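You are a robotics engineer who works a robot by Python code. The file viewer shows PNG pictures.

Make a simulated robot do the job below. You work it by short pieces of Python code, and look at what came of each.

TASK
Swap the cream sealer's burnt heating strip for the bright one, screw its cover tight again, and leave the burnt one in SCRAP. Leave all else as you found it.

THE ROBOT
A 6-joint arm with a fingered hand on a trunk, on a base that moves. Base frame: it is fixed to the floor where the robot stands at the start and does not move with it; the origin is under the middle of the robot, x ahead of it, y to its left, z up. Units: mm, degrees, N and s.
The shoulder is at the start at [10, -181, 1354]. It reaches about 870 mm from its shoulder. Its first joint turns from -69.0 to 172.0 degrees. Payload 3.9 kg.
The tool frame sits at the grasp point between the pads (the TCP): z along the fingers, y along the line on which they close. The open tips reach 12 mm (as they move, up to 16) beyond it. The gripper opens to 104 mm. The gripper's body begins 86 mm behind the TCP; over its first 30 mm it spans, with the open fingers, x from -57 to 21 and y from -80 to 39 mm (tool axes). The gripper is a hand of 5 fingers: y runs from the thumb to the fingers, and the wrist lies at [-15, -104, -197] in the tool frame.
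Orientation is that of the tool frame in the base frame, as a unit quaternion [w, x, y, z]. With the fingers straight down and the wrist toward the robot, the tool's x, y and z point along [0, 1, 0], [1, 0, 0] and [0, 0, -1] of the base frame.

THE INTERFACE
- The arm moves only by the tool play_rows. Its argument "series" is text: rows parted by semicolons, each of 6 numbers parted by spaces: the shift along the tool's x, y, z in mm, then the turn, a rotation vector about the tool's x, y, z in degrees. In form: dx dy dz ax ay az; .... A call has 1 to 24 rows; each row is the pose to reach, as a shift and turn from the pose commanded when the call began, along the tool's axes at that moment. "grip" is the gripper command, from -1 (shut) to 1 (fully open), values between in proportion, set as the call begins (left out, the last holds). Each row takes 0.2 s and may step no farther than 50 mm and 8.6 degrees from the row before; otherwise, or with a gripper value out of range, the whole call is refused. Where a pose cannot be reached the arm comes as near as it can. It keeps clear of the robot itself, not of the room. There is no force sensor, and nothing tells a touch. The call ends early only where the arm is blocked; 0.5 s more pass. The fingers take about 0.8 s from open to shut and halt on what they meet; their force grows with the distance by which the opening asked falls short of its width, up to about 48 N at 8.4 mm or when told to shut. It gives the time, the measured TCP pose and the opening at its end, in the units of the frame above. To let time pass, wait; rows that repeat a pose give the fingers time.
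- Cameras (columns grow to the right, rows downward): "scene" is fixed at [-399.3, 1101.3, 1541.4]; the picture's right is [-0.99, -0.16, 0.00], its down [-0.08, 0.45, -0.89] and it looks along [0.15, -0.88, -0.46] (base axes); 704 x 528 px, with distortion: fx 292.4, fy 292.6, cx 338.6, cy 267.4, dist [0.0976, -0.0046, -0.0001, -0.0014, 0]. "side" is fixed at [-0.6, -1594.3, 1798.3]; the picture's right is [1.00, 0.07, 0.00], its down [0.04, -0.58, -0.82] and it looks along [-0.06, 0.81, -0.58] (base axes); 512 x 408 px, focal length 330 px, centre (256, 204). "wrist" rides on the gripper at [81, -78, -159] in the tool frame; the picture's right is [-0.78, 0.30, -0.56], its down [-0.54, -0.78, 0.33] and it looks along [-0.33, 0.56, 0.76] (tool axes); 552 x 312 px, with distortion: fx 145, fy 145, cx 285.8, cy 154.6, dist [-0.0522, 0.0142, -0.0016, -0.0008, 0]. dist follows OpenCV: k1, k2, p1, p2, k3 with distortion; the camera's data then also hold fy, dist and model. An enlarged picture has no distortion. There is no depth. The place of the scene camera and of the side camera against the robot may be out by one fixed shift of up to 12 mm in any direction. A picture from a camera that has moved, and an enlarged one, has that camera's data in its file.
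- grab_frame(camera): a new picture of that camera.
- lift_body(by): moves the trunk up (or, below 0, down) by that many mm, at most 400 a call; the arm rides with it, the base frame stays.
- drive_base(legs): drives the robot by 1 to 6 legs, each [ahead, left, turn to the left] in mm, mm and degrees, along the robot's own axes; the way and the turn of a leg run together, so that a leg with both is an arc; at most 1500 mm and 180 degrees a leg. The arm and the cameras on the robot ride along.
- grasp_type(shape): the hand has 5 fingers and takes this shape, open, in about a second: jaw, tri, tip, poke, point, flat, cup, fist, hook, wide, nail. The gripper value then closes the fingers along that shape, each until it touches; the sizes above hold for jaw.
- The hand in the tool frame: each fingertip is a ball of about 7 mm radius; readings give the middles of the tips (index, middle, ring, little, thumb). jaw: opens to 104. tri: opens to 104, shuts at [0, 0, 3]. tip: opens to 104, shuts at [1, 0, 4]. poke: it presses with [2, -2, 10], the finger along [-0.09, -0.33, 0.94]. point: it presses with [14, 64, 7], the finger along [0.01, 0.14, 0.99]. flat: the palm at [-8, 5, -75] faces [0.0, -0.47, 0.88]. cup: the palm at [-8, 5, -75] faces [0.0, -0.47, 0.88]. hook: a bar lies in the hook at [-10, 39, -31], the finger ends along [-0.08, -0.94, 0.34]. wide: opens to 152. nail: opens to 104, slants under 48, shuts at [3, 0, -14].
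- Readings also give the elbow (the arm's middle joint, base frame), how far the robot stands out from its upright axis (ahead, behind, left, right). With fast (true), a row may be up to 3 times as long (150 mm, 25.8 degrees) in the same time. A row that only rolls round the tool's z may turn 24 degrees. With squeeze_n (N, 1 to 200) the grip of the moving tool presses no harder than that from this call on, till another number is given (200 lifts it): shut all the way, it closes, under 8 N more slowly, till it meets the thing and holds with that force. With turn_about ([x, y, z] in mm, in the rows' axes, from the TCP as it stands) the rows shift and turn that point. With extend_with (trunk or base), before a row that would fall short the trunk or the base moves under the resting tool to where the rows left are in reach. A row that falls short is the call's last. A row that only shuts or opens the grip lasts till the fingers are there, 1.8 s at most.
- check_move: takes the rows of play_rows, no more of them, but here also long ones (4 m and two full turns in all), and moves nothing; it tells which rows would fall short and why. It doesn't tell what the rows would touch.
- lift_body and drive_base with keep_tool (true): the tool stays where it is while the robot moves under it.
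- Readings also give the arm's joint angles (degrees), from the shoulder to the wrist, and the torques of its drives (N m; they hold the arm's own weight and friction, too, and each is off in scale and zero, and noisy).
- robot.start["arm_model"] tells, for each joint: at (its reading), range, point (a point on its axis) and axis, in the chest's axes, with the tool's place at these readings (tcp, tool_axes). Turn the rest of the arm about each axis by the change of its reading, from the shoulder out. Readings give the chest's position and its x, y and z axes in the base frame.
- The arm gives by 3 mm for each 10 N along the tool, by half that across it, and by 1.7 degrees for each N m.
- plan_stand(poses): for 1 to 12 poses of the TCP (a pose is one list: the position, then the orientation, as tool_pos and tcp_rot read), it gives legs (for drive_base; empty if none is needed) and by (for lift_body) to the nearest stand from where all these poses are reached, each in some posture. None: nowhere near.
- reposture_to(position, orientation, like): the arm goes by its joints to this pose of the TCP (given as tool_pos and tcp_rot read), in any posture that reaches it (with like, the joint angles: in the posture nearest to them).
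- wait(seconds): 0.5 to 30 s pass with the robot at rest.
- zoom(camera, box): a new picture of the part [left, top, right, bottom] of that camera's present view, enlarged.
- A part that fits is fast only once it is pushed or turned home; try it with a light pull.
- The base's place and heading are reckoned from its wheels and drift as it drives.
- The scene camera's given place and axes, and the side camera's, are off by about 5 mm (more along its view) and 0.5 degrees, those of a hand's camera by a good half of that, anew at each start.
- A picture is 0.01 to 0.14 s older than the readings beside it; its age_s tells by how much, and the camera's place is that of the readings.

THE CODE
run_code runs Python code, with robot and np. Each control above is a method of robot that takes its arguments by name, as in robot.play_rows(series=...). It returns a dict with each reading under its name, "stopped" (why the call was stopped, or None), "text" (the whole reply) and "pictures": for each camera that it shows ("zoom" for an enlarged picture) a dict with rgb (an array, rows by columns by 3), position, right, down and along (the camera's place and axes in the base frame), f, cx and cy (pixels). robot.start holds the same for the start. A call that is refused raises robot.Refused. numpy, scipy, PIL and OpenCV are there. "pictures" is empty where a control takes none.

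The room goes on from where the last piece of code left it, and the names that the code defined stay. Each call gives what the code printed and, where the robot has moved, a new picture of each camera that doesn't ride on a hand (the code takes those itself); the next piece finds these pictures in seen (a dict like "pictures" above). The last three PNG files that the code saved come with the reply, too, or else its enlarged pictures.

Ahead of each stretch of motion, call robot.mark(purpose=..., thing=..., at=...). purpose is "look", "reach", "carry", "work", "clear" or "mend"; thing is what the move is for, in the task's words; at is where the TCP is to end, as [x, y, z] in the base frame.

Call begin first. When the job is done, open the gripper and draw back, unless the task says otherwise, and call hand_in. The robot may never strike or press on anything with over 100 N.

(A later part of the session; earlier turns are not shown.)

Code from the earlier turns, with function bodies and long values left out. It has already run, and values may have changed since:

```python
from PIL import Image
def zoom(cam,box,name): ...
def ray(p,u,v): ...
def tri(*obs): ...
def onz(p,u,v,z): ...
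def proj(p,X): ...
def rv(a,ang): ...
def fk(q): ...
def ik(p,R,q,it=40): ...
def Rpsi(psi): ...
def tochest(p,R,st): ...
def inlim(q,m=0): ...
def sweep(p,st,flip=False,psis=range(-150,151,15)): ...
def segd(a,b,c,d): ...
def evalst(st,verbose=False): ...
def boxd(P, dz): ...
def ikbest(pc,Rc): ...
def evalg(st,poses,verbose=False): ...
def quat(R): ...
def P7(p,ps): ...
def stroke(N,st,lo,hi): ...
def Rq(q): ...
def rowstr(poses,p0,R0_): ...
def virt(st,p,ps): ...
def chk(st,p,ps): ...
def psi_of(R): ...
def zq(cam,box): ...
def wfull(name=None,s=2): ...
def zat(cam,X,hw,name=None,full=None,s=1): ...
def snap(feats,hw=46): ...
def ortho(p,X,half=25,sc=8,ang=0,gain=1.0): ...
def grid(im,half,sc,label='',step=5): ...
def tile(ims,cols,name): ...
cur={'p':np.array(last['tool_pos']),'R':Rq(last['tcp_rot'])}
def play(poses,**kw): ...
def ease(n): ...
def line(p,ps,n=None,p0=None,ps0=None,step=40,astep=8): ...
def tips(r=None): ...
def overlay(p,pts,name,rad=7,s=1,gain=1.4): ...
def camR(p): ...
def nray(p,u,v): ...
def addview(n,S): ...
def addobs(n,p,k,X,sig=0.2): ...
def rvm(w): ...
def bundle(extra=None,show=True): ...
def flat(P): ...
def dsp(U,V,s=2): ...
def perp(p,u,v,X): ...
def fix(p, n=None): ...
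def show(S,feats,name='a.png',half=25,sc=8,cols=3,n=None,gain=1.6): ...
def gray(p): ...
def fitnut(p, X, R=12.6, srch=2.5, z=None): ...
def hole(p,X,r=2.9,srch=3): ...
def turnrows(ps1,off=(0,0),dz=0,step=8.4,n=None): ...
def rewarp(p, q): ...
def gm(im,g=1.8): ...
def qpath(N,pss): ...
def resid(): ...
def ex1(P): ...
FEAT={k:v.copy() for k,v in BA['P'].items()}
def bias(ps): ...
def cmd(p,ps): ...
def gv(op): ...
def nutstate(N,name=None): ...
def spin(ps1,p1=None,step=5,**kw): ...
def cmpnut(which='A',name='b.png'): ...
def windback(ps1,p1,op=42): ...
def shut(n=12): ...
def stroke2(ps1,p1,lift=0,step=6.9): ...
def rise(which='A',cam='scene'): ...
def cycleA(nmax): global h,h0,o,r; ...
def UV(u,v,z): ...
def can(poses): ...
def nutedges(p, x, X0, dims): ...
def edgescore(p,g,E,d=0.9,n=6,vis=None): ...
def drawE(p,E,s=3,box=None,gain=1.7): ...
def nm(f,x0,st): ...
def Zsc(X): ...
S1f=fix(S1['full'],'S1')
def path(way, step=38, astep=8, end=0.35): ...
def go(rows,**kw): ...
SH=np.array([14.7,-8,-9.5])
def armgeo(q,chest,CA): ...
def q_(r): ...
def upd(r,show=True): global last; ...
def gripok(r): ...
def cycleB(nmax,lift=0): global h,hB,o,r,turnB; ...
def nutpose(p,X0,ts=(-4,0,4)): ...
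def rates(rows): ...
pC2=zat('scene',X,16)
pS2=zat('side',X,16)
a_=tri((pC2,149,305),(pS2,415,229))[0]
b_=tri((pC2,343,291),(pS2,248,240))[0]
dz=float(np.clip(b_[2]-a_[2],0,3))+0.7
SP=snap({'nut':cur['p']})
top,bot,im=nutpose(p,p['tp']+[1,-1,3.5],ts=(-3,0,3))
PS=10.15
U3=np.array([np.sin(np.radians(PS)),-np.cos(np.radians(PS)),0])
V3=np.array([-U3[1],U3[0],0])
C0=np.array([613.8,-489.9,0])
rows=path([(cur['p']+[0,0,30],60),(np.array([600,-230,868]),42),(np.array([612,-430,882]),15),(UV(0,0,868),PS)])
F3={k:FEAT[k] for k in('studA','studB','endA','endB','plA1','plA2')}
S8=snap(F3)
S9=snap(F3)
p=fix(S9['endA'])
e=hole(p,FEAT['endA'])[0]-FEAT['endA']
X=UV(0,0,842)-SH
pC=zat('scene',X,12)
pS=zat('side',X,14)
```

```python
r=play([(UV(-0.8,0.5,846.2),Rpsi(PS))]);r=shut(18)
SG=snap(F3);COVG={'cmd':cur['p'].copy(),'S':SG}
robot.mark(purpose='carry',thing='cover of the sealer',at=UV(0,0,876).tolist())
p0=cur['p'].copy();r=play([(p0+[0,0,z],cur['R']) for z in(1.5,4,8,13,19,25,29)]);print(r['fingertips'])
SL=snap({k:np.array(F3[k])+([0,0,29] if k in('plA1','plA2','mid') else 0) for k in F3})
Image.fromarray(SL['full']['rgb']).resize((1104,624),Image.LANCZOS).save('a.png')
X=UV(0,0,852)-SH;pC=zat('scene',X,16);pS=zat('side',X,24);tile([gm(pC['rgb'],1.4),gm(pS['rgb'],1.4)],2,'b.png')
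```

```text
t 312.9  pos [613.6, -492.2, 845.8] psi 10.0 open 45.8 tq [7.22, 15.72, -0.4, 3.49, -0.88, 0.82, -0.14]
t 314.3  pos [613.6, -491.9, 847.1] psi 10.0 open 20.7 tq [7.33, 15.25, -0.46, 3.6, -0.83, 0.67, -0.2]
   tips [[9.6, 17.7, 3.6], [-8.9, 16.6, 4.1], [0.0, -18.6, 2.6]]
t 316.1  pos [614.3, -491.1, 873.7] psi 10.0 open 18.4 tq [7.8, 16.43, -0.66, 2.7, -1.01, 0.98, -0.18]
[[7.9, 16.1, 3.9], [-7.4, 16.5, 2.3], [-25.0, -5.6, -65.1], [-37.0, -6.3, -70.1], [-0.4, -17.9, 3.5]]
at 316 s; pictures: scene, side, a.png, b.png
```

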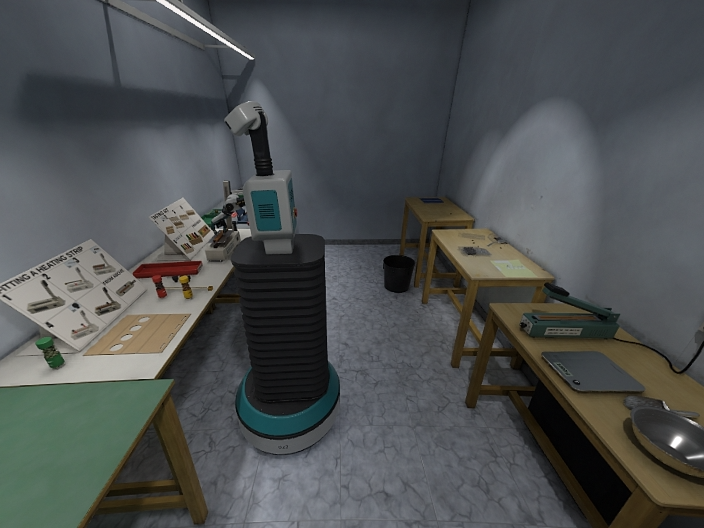

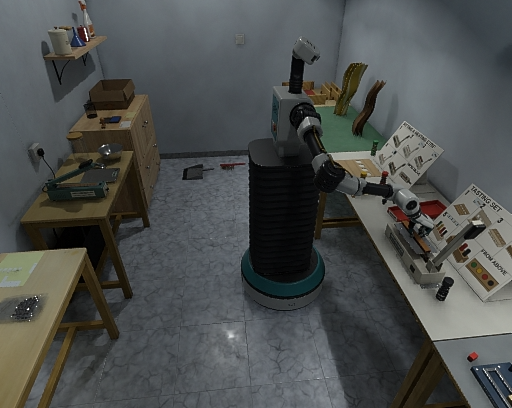

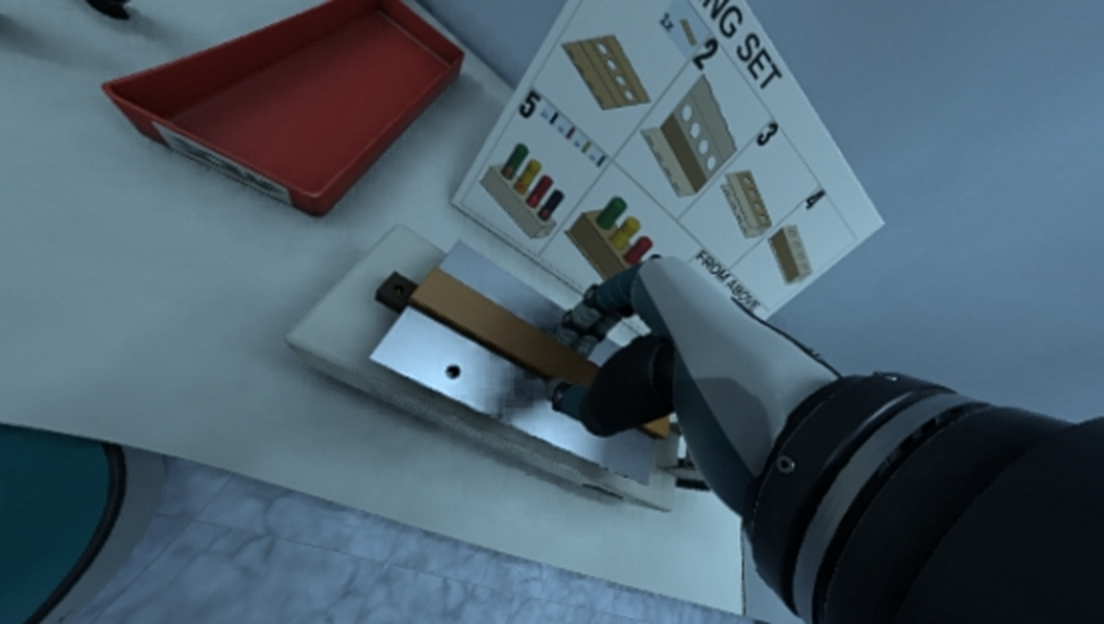

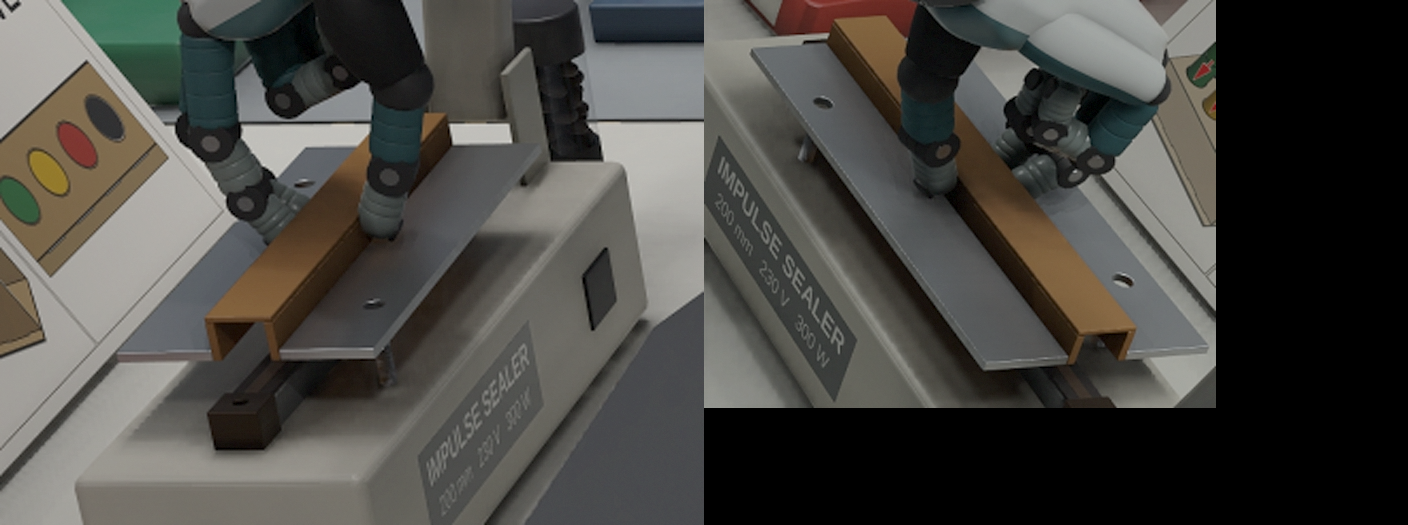

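```python
PC=UV(-285,-38,776)
robot.mark(purpose='carry',thing='cover, to a free spot on the bench',at=PC.tolist())
rows=path([(UV(-60,-3,879),PS),(UV(-200,-25,877),PS),(UV(-275,-37,858),PS),(UV(-285,-38,815),PS),(UV(-285,-38,784),PS)],step=26)
rows+=[(UV(-285,-38,z),Rpsi(PS)) for z in(780,777.5,775.8)];print(len(rows),rates(rows))
r=go(rows);print(r['fingertips'])
d=np.array([0,0,-70.])+(-285)*U3-38*V3
FC={'plA1':FEAT['plA1']+d,'plA2':FEAT['plA2']+d,'holeA':np.r_[FEAT['studA'][:2],833.35]+d,'plB1':UV(100,-46,833.35)+d}
SC1=snap(FC);show(SC1,FC,cols=4,half=20)
X=PC-SH;pC=zat('scene',X,22);pS=zat('side',X,30);tile([gm(pC['rgb'],1.4),gm(pS['rgb'],1.4)],2,'b.png')
```

```text
19 (12, True, array([-12.,  14.,   0., 115.,   9., -66.,   9.]))
t 320.9  pos [526.7, -216.5, 776.8] psi 10.0 open 18.4 tq [6.29, 3.06, -0.32, 7.69, -0.88, 0.69, -0.21]
[[7.9, 16.1, 3.9], [-7.4, 16.5, 2.3], [-25.0, -5.6, -65.1], [-37.0, -6.3, -70.1], [-0.4, -17.9, 3.5]]
at 321 s; pictures: scene, side, a.png, b.png
```

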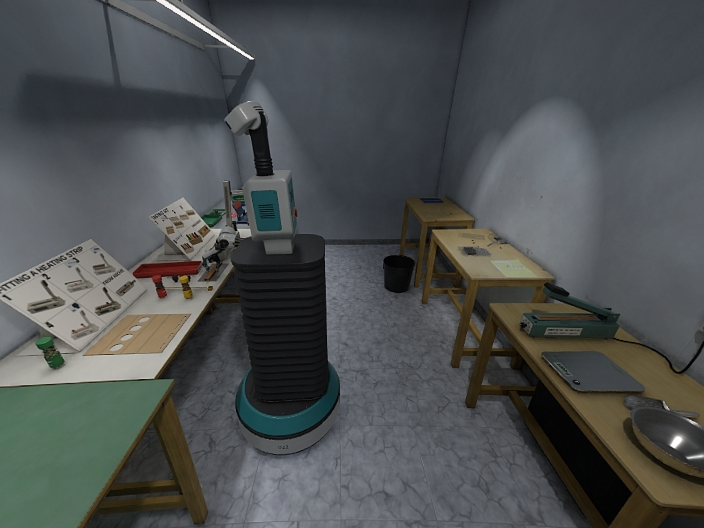

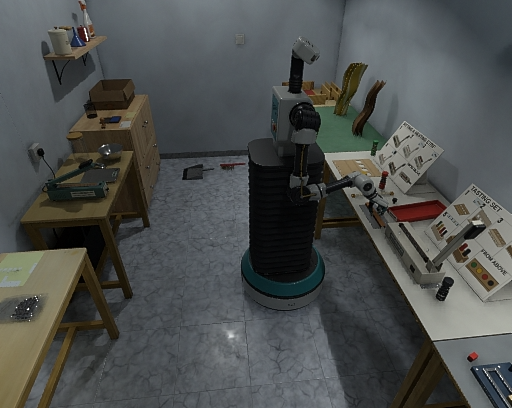

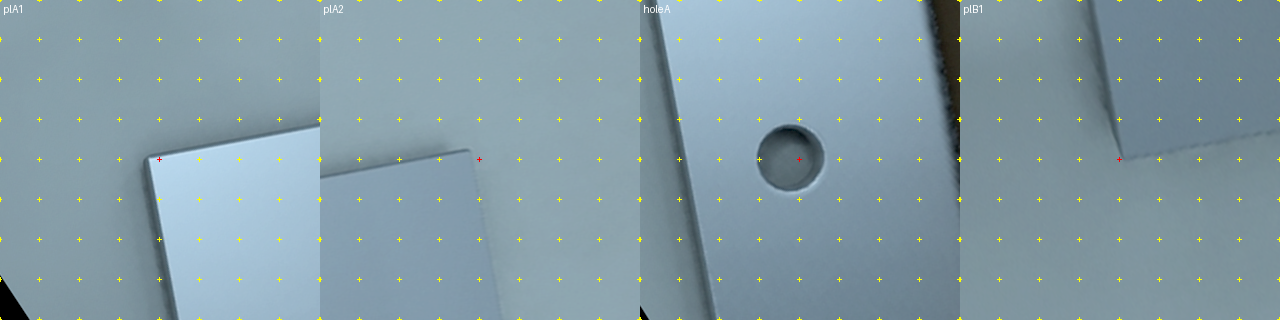

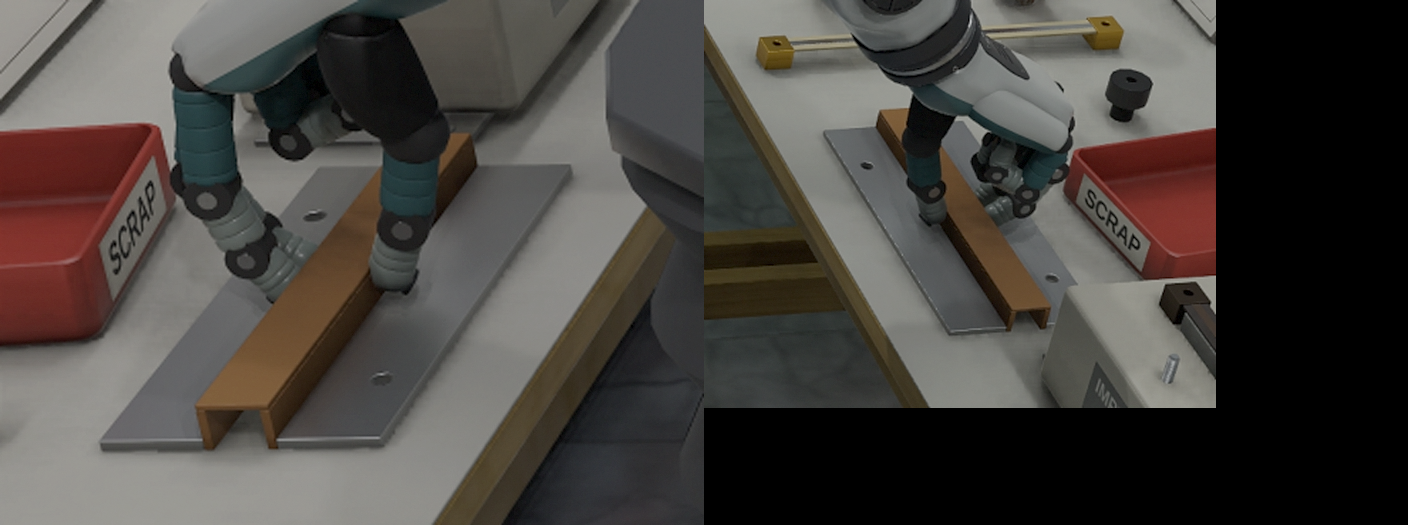

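```python
robot.mark(purpose='clear',thing='cover of the sealer',at=(cur['p']+[0,0,30]).tolist())
r=play([(cur['p'].copy(),cur['R'])],grip=gv(44))
PARKC={'cmd':cur['p'].copy()};SC2=snap(FC);print(hole(fix(SC2['holeA']),FC['holeA'],r=4),hole(fix(SC1['holeA']),FC['holeA'],r=4),fix(SC2['full'])['tp'])
X=UV(0,0,842)-SH;pS=zat('side',X,24);pS2=zat('side',UV(90,0,842)-SH,10);pC=zat('scene',X,14)
Image.fromarray(gm(pS['rgb'],1.6)).resize((1024,816),Image.LANCZOS).save('a.png');tile([gm(pS2['rgb'],1.8),gm(pC['rgb'],1.6)],2,'b.png')
pN=zat('side',np.array([545,-18,780]),26);pN2=zat('scene',np.array([450,-33,780]),10);tile([gm(pN['rgb'],1.3),gm(pN2['rgb'],1.3)],2,'c.png')
```

```text
t 322.5  pos [525.1, -216.6, 775.6] psi 10.0 open 35.2 tq [5.78, 3.29, -0.72, 8.57, -1.11, 0.88, -0.14]
(array([ 484.62, -162.03,  763.35]), np.float64(4.08), np.float64(2.14)) (array([ 482.1 , -162.65,  763.35]), np.float64(4.08), np.float64(2.21)) [ 525.09 -216.18  774.9 ]
at 322 s; pictures: scene, side, a.png, b.png, c.png
```

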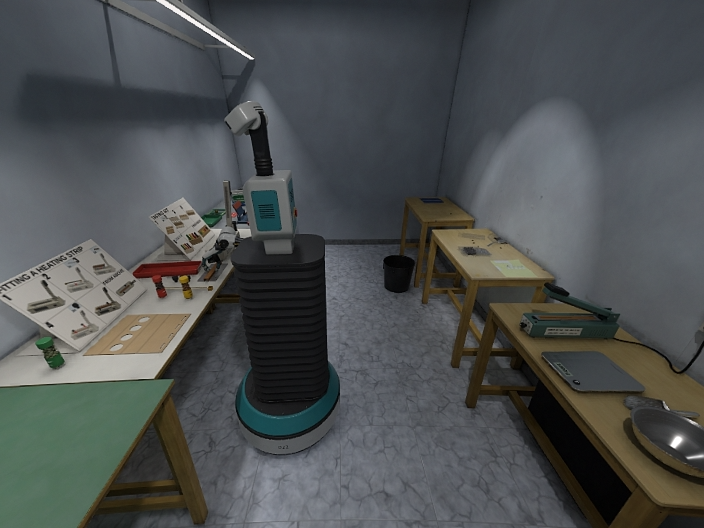

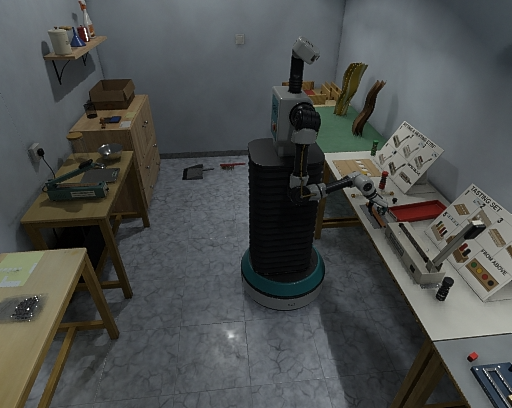

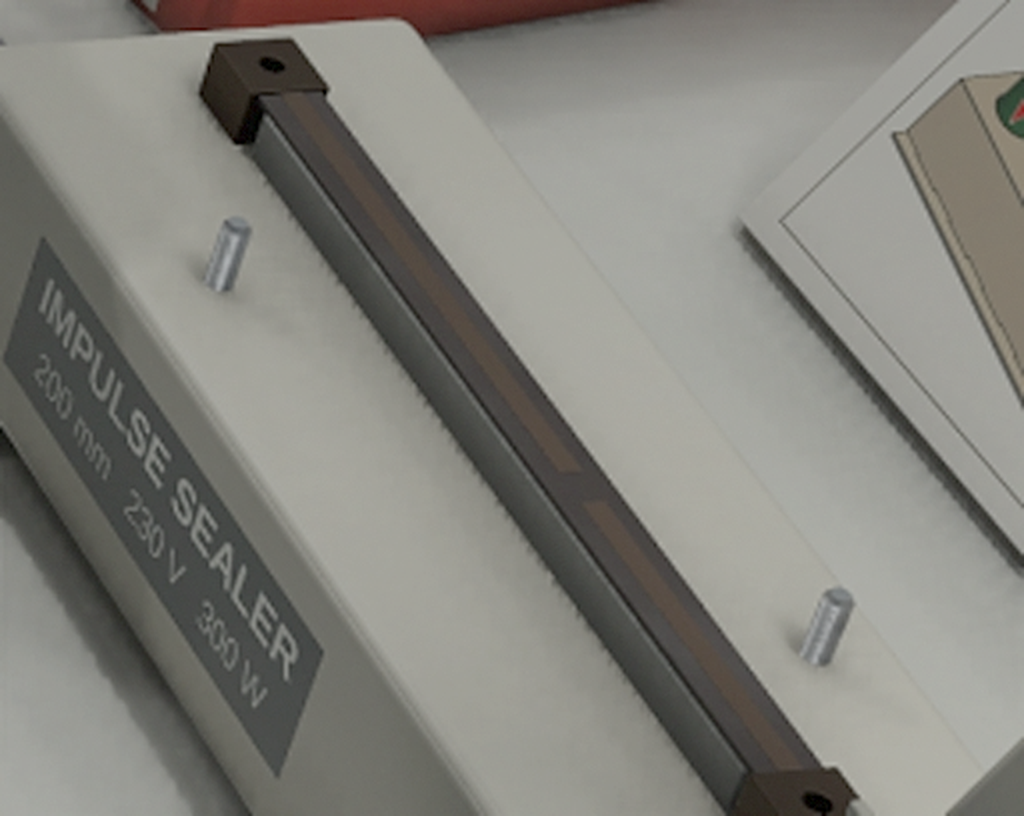

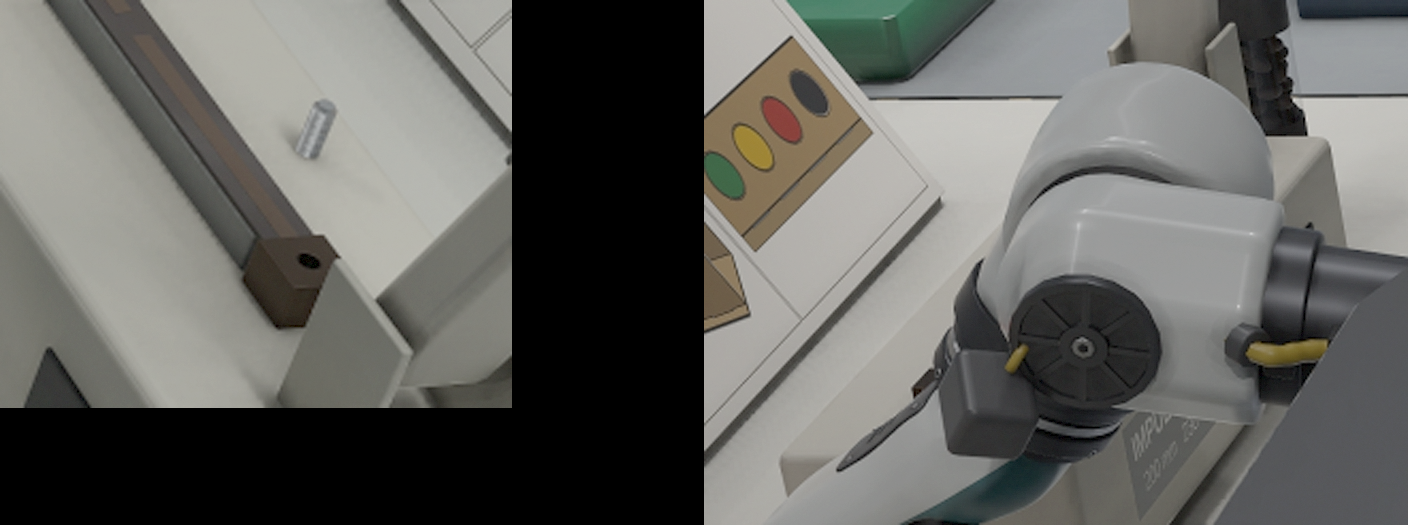

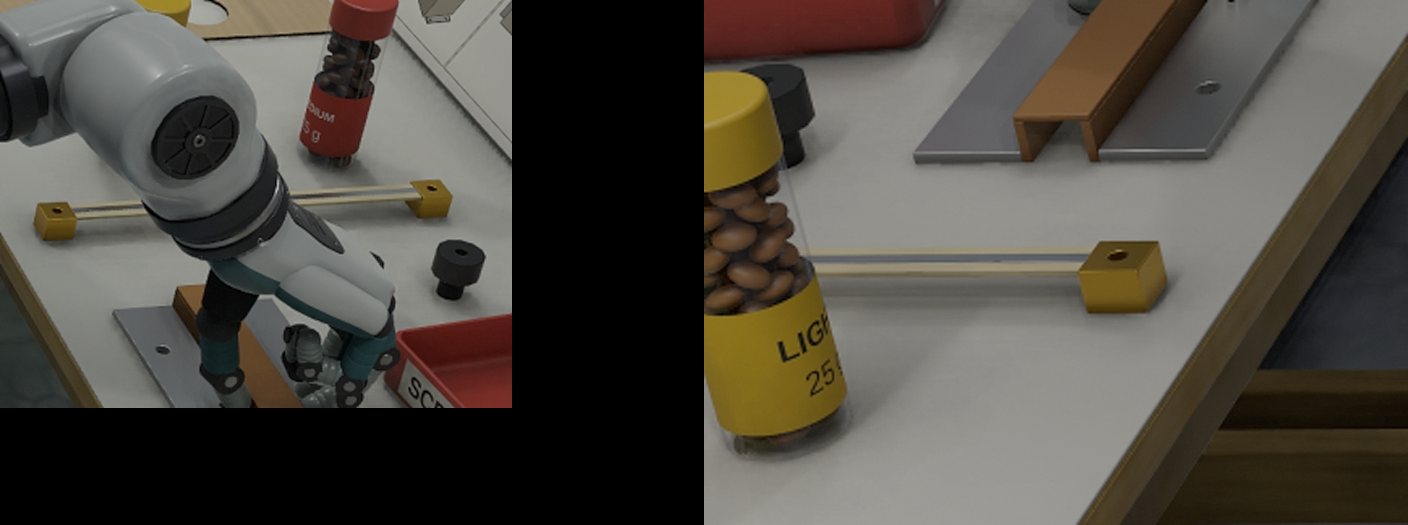

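```python
robot.mark(purpose='reach',thing='burnt heating strip',at=UV(0,0,846).tolist())
rows=path([(UV(-285,-38,800),PS),(UV(-262,-35,850),PS),(UV(-150,-18,872),PS),(UV(-30,-2,872),PS),(UV(0,0,866),PS)],step=36);print(len(rows),rates(rows))
r=go(rows,grip=gv(36));print(r['fingertips'])
F4={k:FEAT[k] for k in('studA','studB','endA','endB')};F4['mid']=UV(-20,0,843);F4['q']=UV(-90,0,843)
S10=snap(F4);tile([grid(ortho(fix(S10[k]),F4[k],22,10,ang=PS,gain=1.8),22,10,k) for k in('endA','q','mid','studA')],4,'a.png')
X=UV(-100,0,840)-SH;pC=zat('scene',X,8);Image.fromarray(gm(pC['rgb'],1.9)).save('b.png')
print(fix(S10['full'])['tp'],cur['p'],hole(fix(S10['endA']),FEAT['endA']))
Image.fromarray(gm(S10['q']['rgb'],1.8)).resize((1104,630),Image.LANCZOS).save('c.png')
```

```text
12 (12, True, array([-14.,  72.,   0.,  91.,  70., -39.,   4.]))
t 325.4  pos [614.9, -490.8, 863.9] psi 10.0 open 36.8 tq [6.73, 15.89, -0.44, 3.79, -1.04, 0.84, -0.15]
[[8.9, 25.1, 3.7], [-9.0, 24.6, 4.2], [-25.6, -6.8, -55.2], [-35.7, -7.7, -61.9], [0.5, -26.2, 3.0]]
[ 614.77 -490.69  863.79] [ 613.8 -489.9  866. ] (array([ 593.45, -379.7 ,  844.72]), np.float64(2.93), np.float64(1.81))
at 325 s; pictures: scene, side, a.png, b.png, c.png
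```

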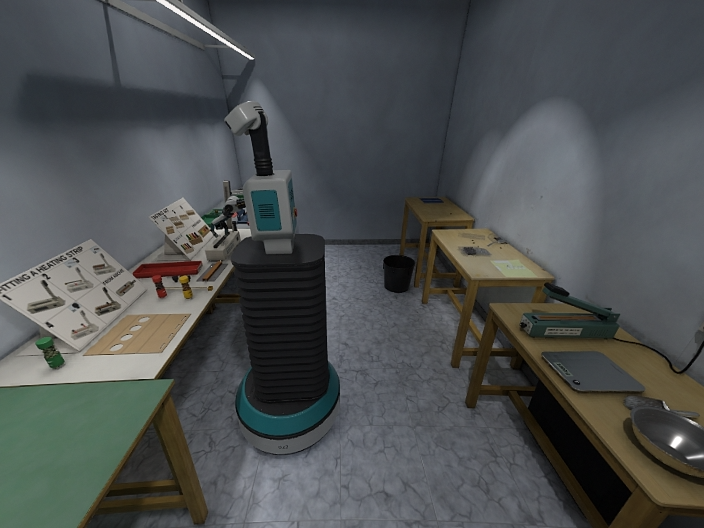

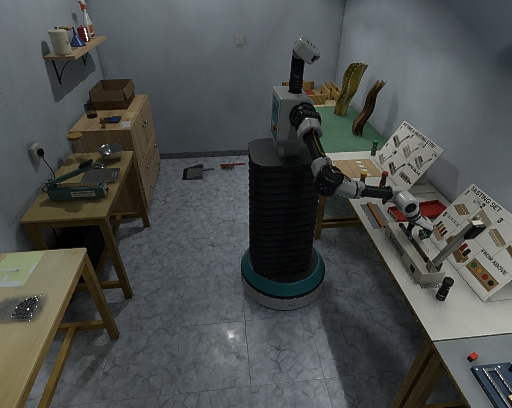

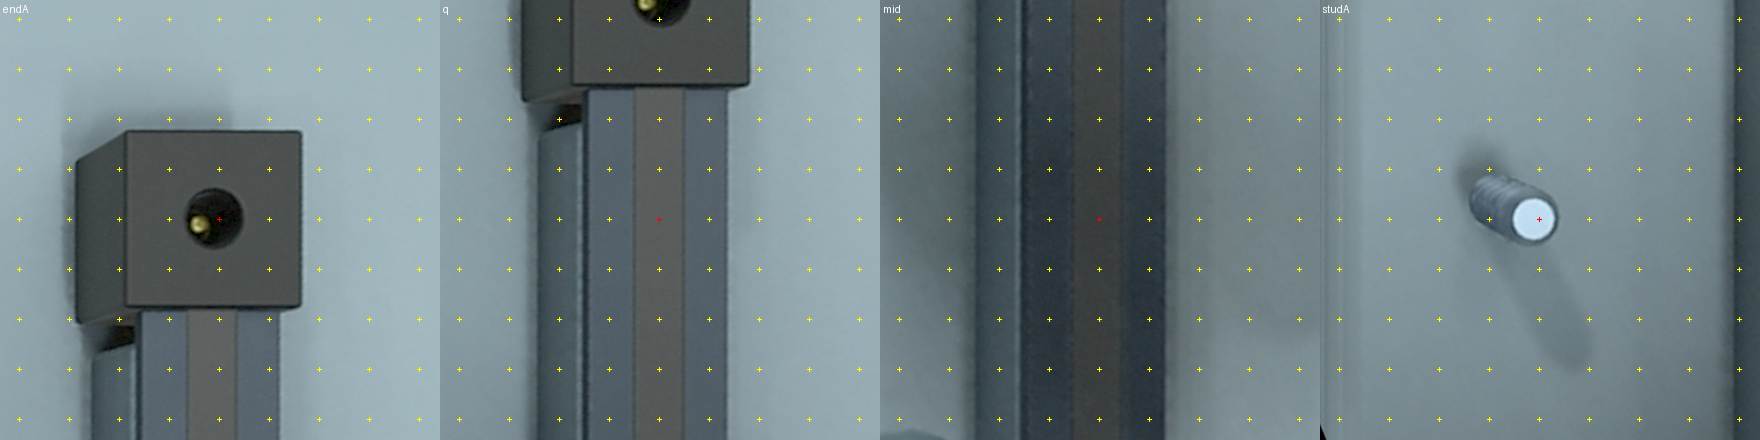

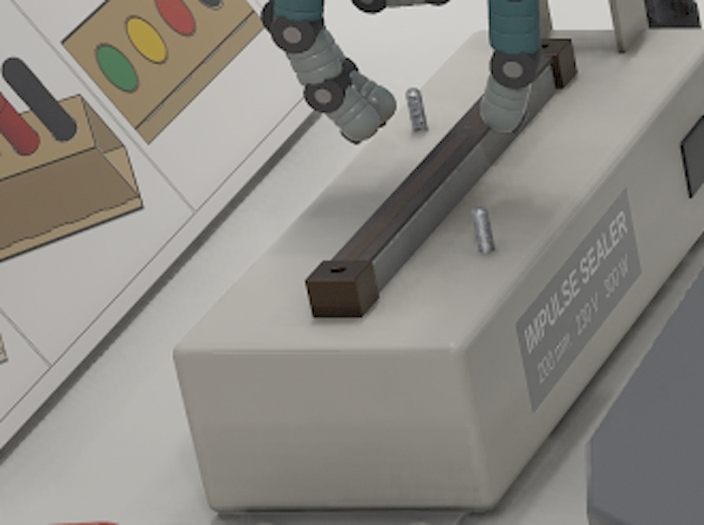

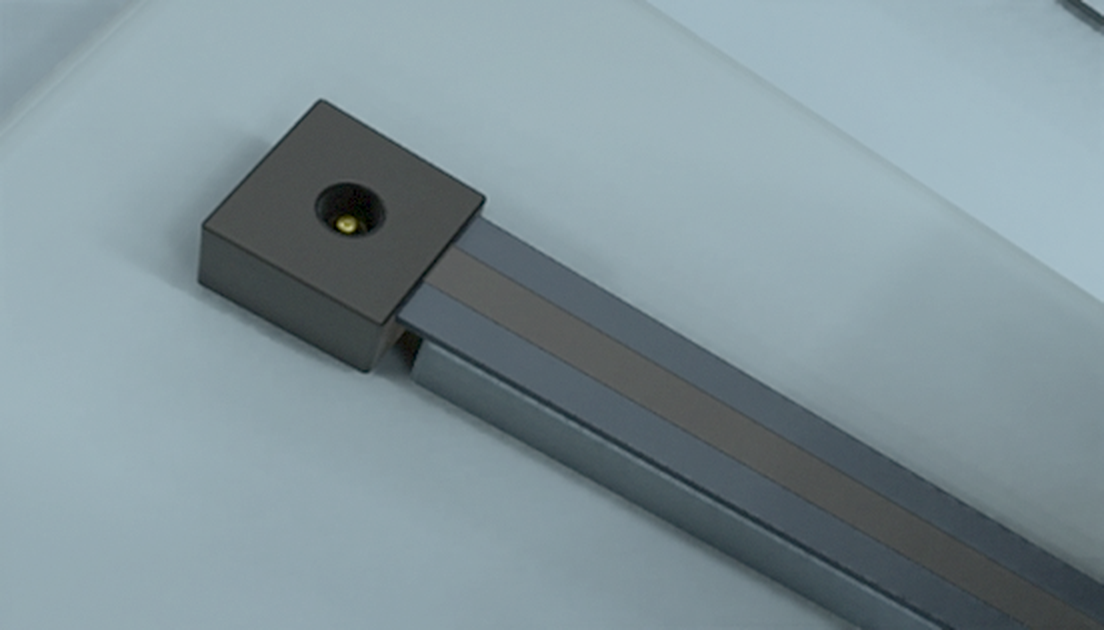

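```python
r=play([(UV(0,-0.3,z),Rpsi(PS)) for z in(858,851,847.8)],grip=gv(26));print(r['fingertips'])
S11=snap(F4);p=fix(S11['endA']);e=hole(p,FEAT['endA'])[0]-FEAT['endA'];print('endA offset',e,'tp',p['tp'],'uv',(p['tp']-e-C0)@U3,(p['tp']-e-C0)@V3)
def whitedisc(p,X,r=2.1):
    q=dict(p);q['rgb']=255-p['rgb'];return hole(q,X,r=r,srch=2.4)
print(whitedisc(fix(S11['studA']),FEAT['studA']),whitedisc(fix(S10['studA']),FEAT['studA']))
X=UV(0,0,843)-SH;pC=zat('scene',X,7);pS=zat('side',X,9);tile([gm(pC['rgb'],1.8),gm(pS['rgb'],1.8)],2,'b.png')
pW=zat('wrist',UV(0,0,843),36);Image.fromarray(gm(pW['rgb'],1.8)).resize((1104,630),Image.LANCZOS).save('c.png')
```

```text
t 327.2  pos [615.2, -490.8, 846.1] psi 10.0 open 24.8 tq [7.35, 15.85, -0.63, 3.64, -0.91, 0.76, -0.14]
[[8.2, 19.1, 3.4], [-8.7, 19.4, 3.4], [-24.8, -8.0, -55.2], [-35.7, -7.7, -61.9], [-0.2, -21.0, 3.3]]
endA offset [1.25 0.4  0.  ] tp [ 614.97 -490.68  846.15] uv 1.145838220008506 -0.282794863837474
(array([ 571.26, -436.78,  846.  ]), np.float64(2.0), np.float64(2.5)) (array([ 570.32, -436.72,  846.  ]), np.float64(2.01), np.float64(2.56))
at 327 s; pictures: scene, side, b.png, c.png
```

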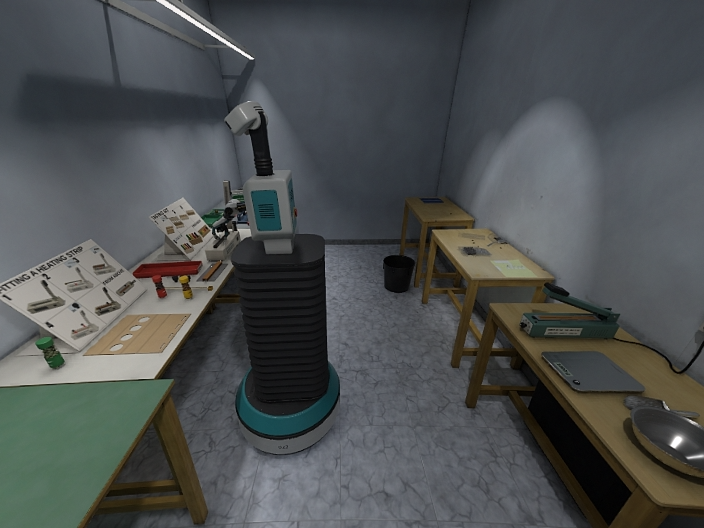

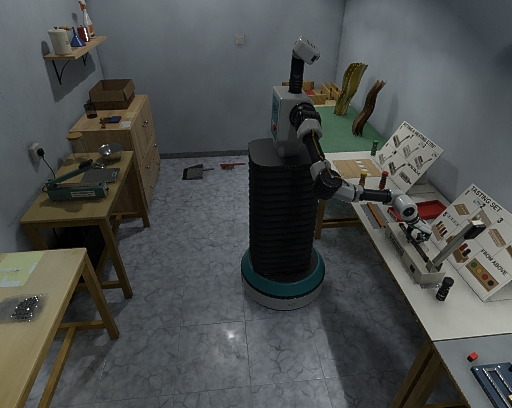

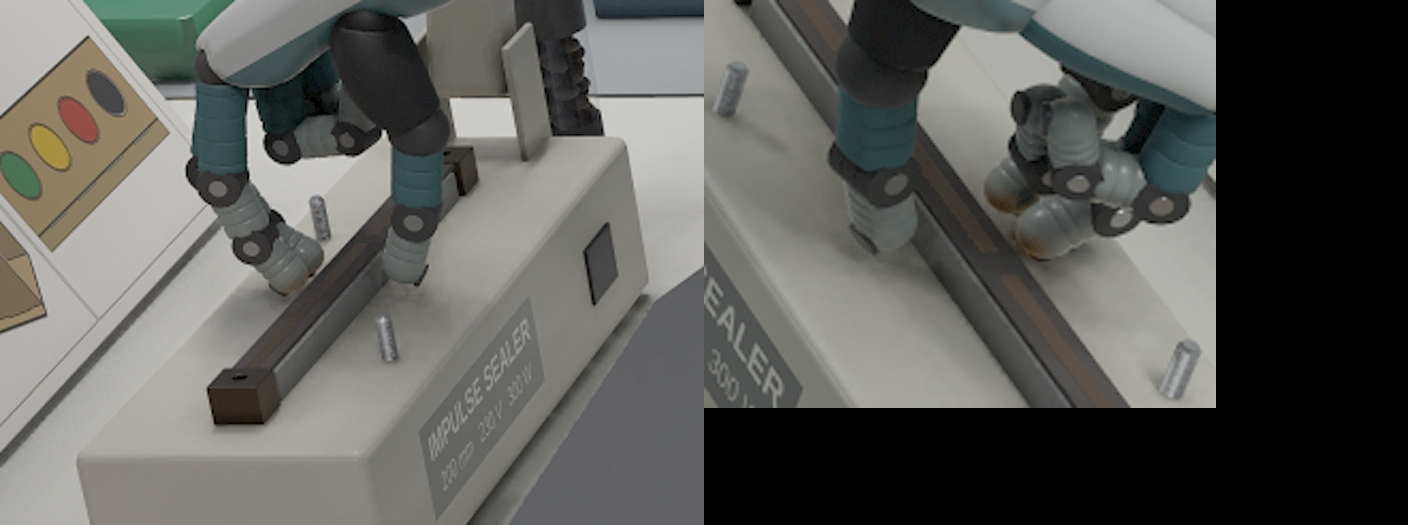

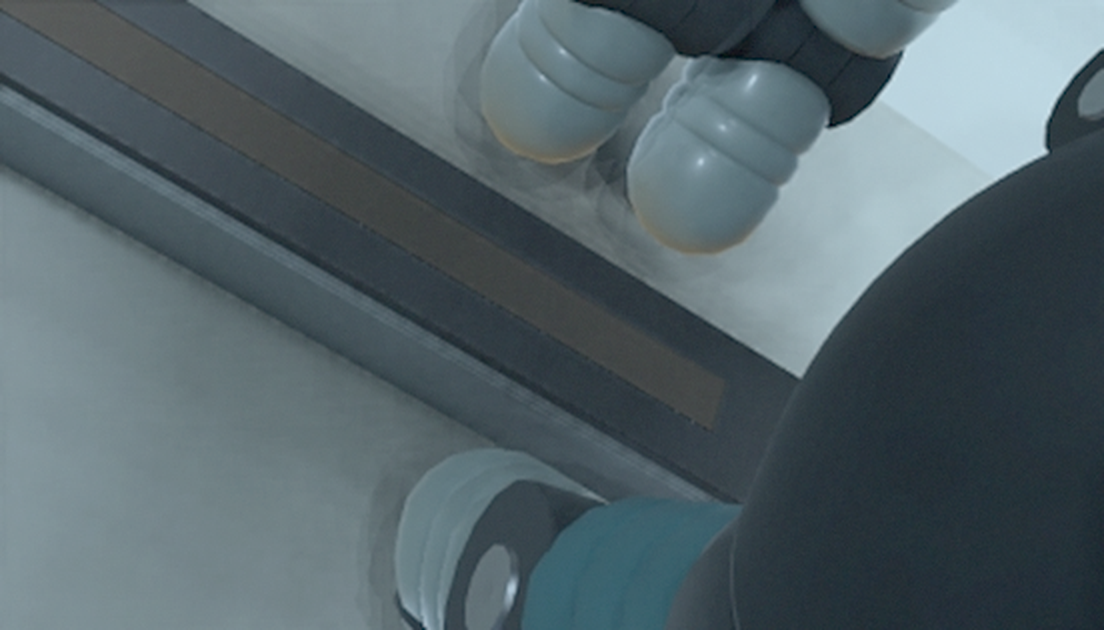

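```python
robot.mark(purpose='reach',thing='burnt heating strip',at=UV(0,0,846.6).tolist())
r=play([(cur['p']+[0,0,0.5],cur['R'])]*4,grip=-1,squeeze_n=12);print(r['fingertips'])
if r['opening']>14:r=shut(12)
S12=snap(F4);p=fix(S12['endA']);hA=hole(p,FEAT['endA'])[0];print('endA',hA,'in tool',p['tR'].T@(hA-p['tp']),'tp',p['tp'])
robot.mark(purpose='carry',thing='burnt heating strip',at=UV(0,0,875).tolist())
p0=cur['p'].copy();r=play([(p0+[0,0,z],cur['R']) for z in(1.5,3.5,6)]);print(r['fingertips'])
X=UV(0,0,843)-SH;pC=zat('scene',X,7);pS=zat('side',X,24);tile([gm(pC['rgb'],1.8),gm(pS['rgb'],1.8)],2,'b.png')
pW=zat('wrist',UV(-40,0,848),80);Image.fromarray(gm(pW['rgb'],1.8)).resize((1104,630),Image.LANCZOS).save('c.png')
```

```text
t 328.9  pos [614.9, -491.2, 847.3] psi 10.0 open 8.4 tq [7.95, 15.84, -0.32, 3.77, -0.92, 0.91, -0.16]
[[8.4, 10.9, 4.9], [-7.1, 11.8, 4.3], [-24.4, -7.4, -63.1], [-36.2, -7.9, -68.7], [0.1, -11.8, 2.4]]
endA [ 595.5  -379.97  844.72] in tool [112.67   1.02   2.72] tp [ 614.19 -491.09  847.18]
t 330.0  pos [612.6, -490.8, 854.5] psi 10.0 open 8.3 tq [7.18, 16.16, -0.43, 3.46, -0.94, 0.74, -0.17]
[[8.4, 12.0, 4.5], [-7.1, 11.8, 4.3], [-25.2, -4.6, -65.1], [-36.6, -5.9, -69.5], [0.1, -11.8, 2.4]]
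at 330 s; pictures: scene, side, b.png, c.png
```

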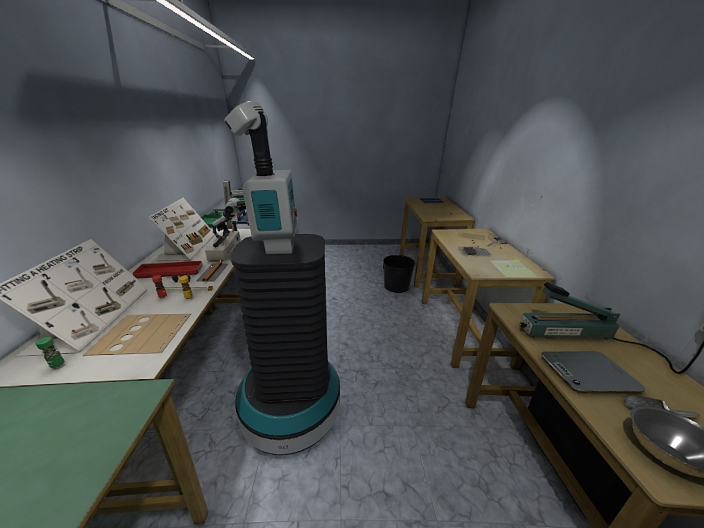

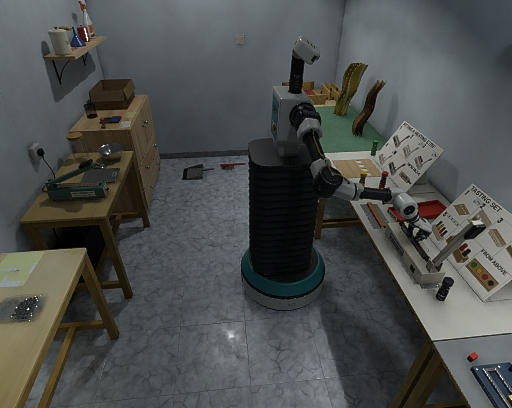

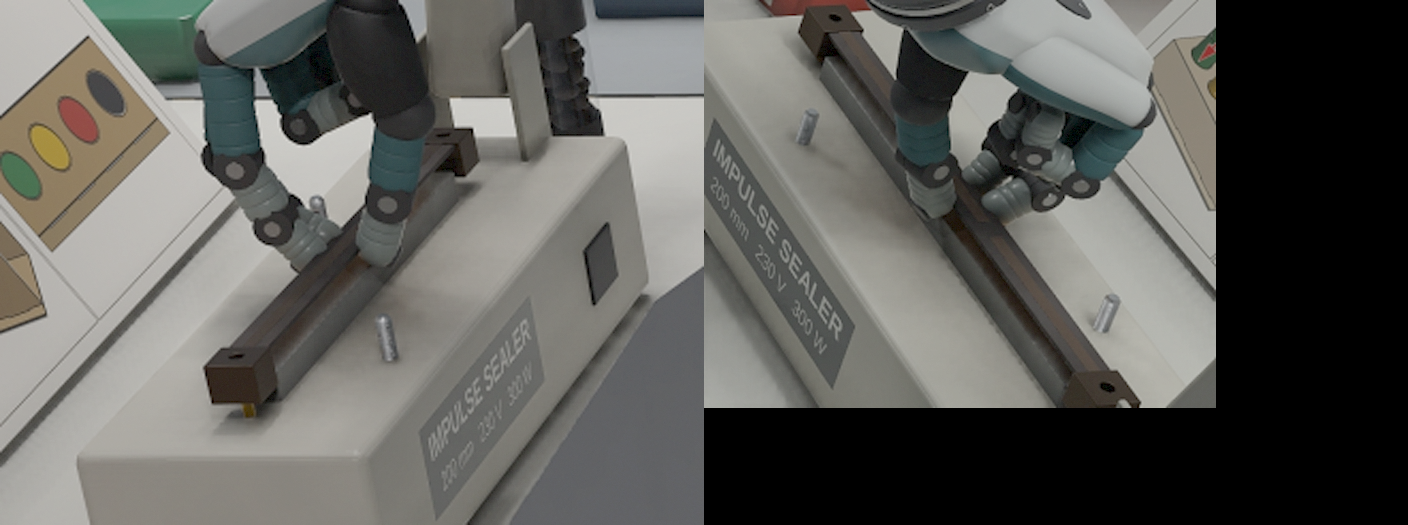

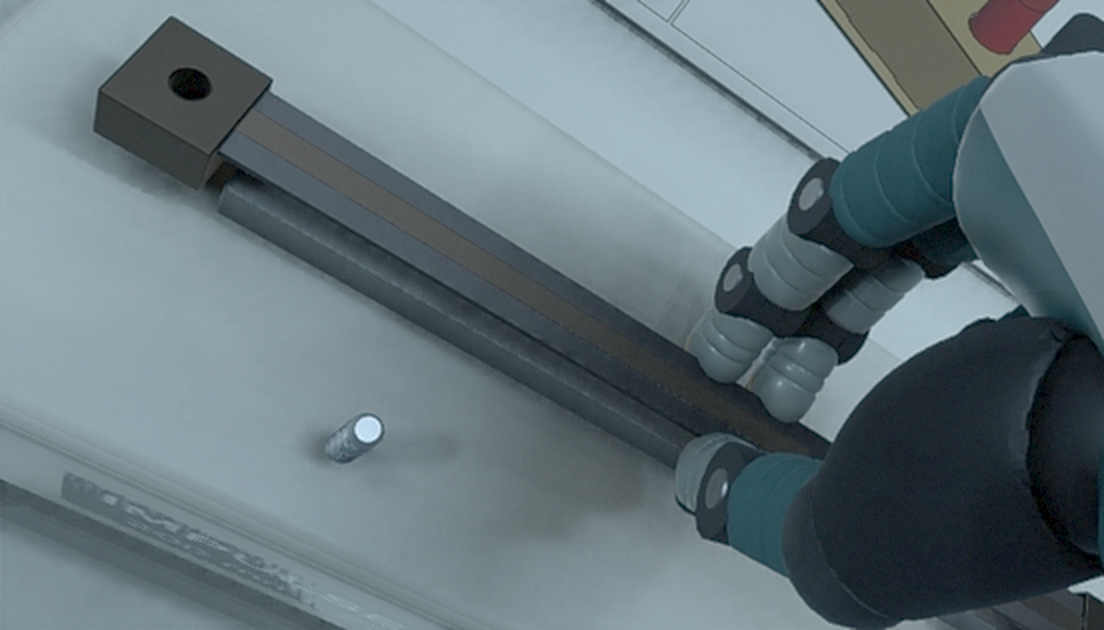

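```python
p0=cur['p'].copy();r=play([(p0+[0,0,z],cur['R']) for z in(3,7,13,19,24)]);print(r['fingertips'])
F5={'endA':FEAT['endA']+[0,0,30],'pinA':np.r_[FEAT['endA'][:2],840],'pinB':np.r_[FEAT['endB'][:2],840],'studA':FEAT['studA'],'endB':FEAT['endB']+[0,0,30]}
S13=snap(F5);show(S13,F5,cols=5,half=18)
p=fix(S13['endA']);hA=hole(p,F5['endA'])[0];print('endA',hA,'in tool',p['tR'].T@(hA-p['tp']),'tp',p['tp'])
TR=np.array([onz(S1f,*dsp(u,v),790.5) for u,v in[(201,242),(369,273),(404,75),(295,22)]]);print(TR,TR.mean(0),[np.linalg.norm(TR[i]-TR[i-1]).round(0) for i in range(4)])
print(np.array([[581.72,-172.53,799.9],[613.59,-269.76,799.],[862.47,-81.34,799.75]])+SH)
X=UV(0,0,853)-SH;pC=zat('scene',X,7);pS=zat('side',X,26);tile([gm(pC['rgb'],1.8),gm(pS['rgb'],1.8)],2,'b.png')
```

```text
t 331.4  pos [612.6, -490.9, 878.4] psi 10.0 open 8.3 tq [7.33, 15.56, -0.62, 2.68, -0.94, 0.87, -0.18]
[[8.4, 12.0, 4.5], [-7.1, 11.8, 4.3], [-25.2, -4.6, -65.1], [-36.6, -5.9, -69.5], [0.1, -11.8, 2.4]]
endA [ 595.12 -379.53  874.72] in tool [112.77   2.08   3.44] tp [ 612.77 -490.93  878.04]
[[ 599.62 -172.53  790.5 ]
 [ 628.87 -277.99  790.5 ]
 [ 911.37 -187.67  790.5 ]
 [ 877.67  -85.98  790.5 ]] [ 754.38 -181.04  790.5 ] [np.float64(291.0), np.float64(109.0), np.float64(297.0), np.float64(107.0)]
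[[ 596.42 -180.53  790.4 ]
 [ 628.29 -277.76  789.5 ]
 [ 877.17  -89.34  790.25]]
at 331 s; pictures: scene, side, a.png, b.png
```

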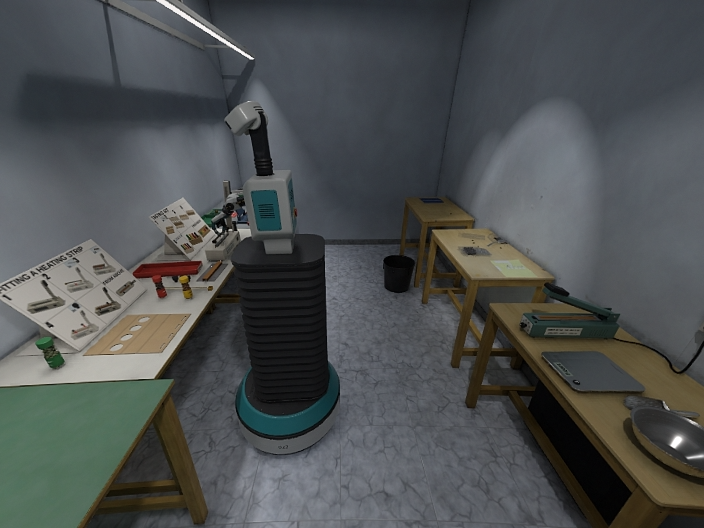

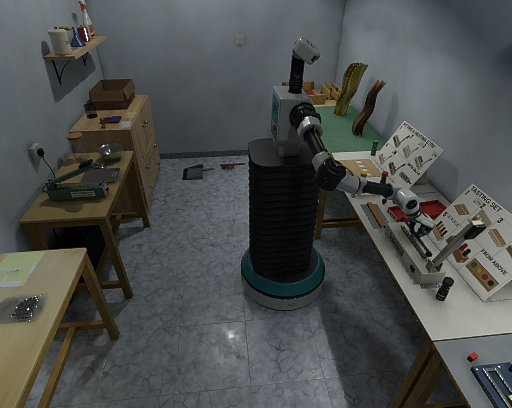

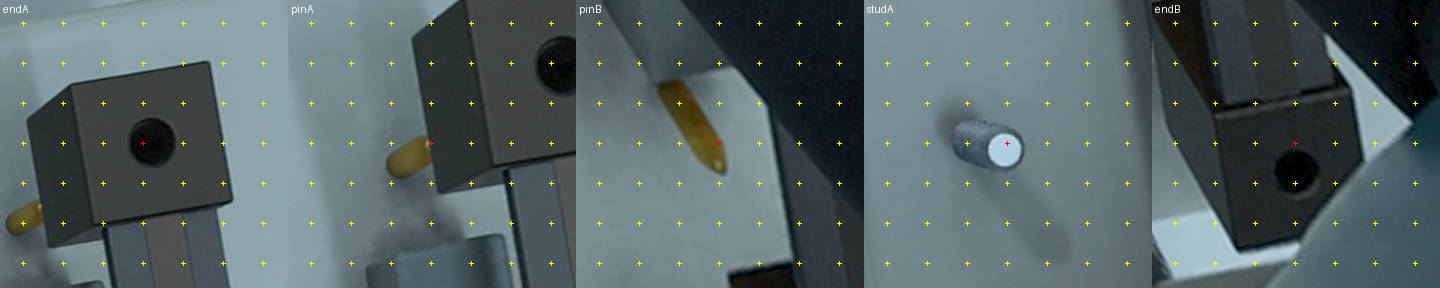

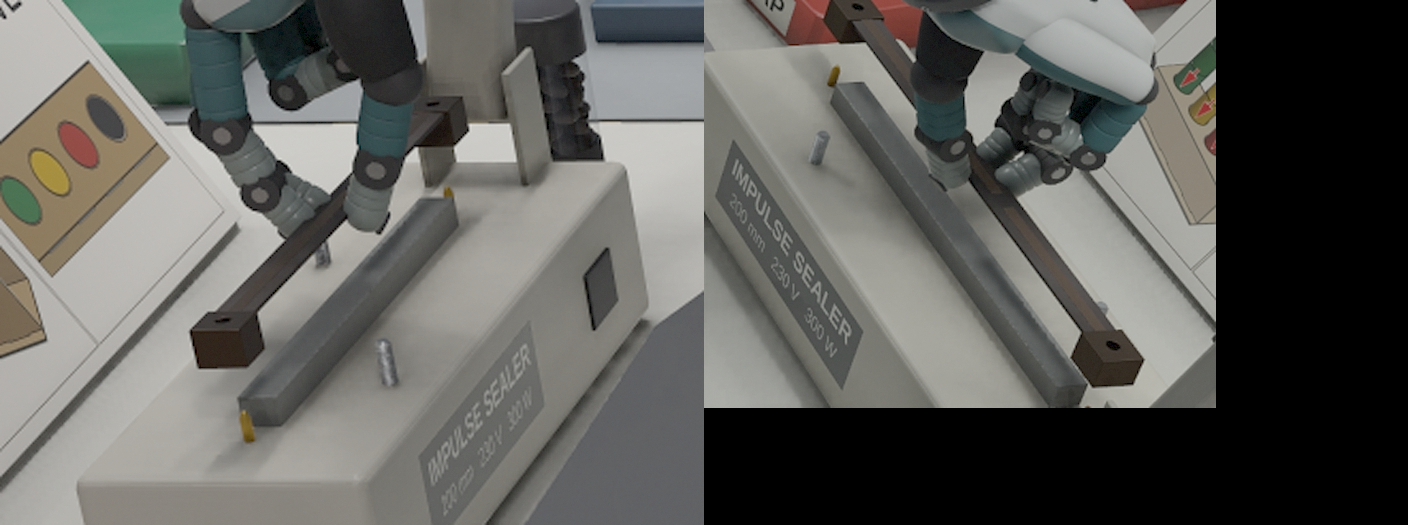

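```python
TC=np.array([754,-182,0.]);TD=np.array([np.cos(np.radians(17.6)),np.sin(np.radians(17.6)),0]);TN=np.array([-TD[1],TD[0],0])
def trayrows(d,ps,side=4):
    P=TC+d*TD+side*TN
    return path([(np.array([602,-410,880.]),8),(np.array([618,-300,876.]),-8),(np.array([690,-210,855.]),-45),(P+[0,0,822],ps),(P+[0,0,787],ps)],step=34,astep=7)+[(P+[0,0,783],Rpsi(ps))]
for d,ps in((-10,-72),(-10,-65),(-12,-62)):
    rows=trayrows(d,ps);print(d,ps,len(rows),rates(rows),can(rows))
```

```text
-10 -72 19 (15, True, array([ 50.,  -3.,   0.,  23., -40., -75.,  98.])) every row is in reach
-10 -65 18 (15, True, array([ 45.,  -3.,   0.,  32., -40., -74.,  90.])) every row is in reach
-12 -62 18 (14, True, array([ 43.,  -3.,   0.,  37., -39., -73.,  86.])) every row is in reach
at 331 s; pictures: scene, side
```

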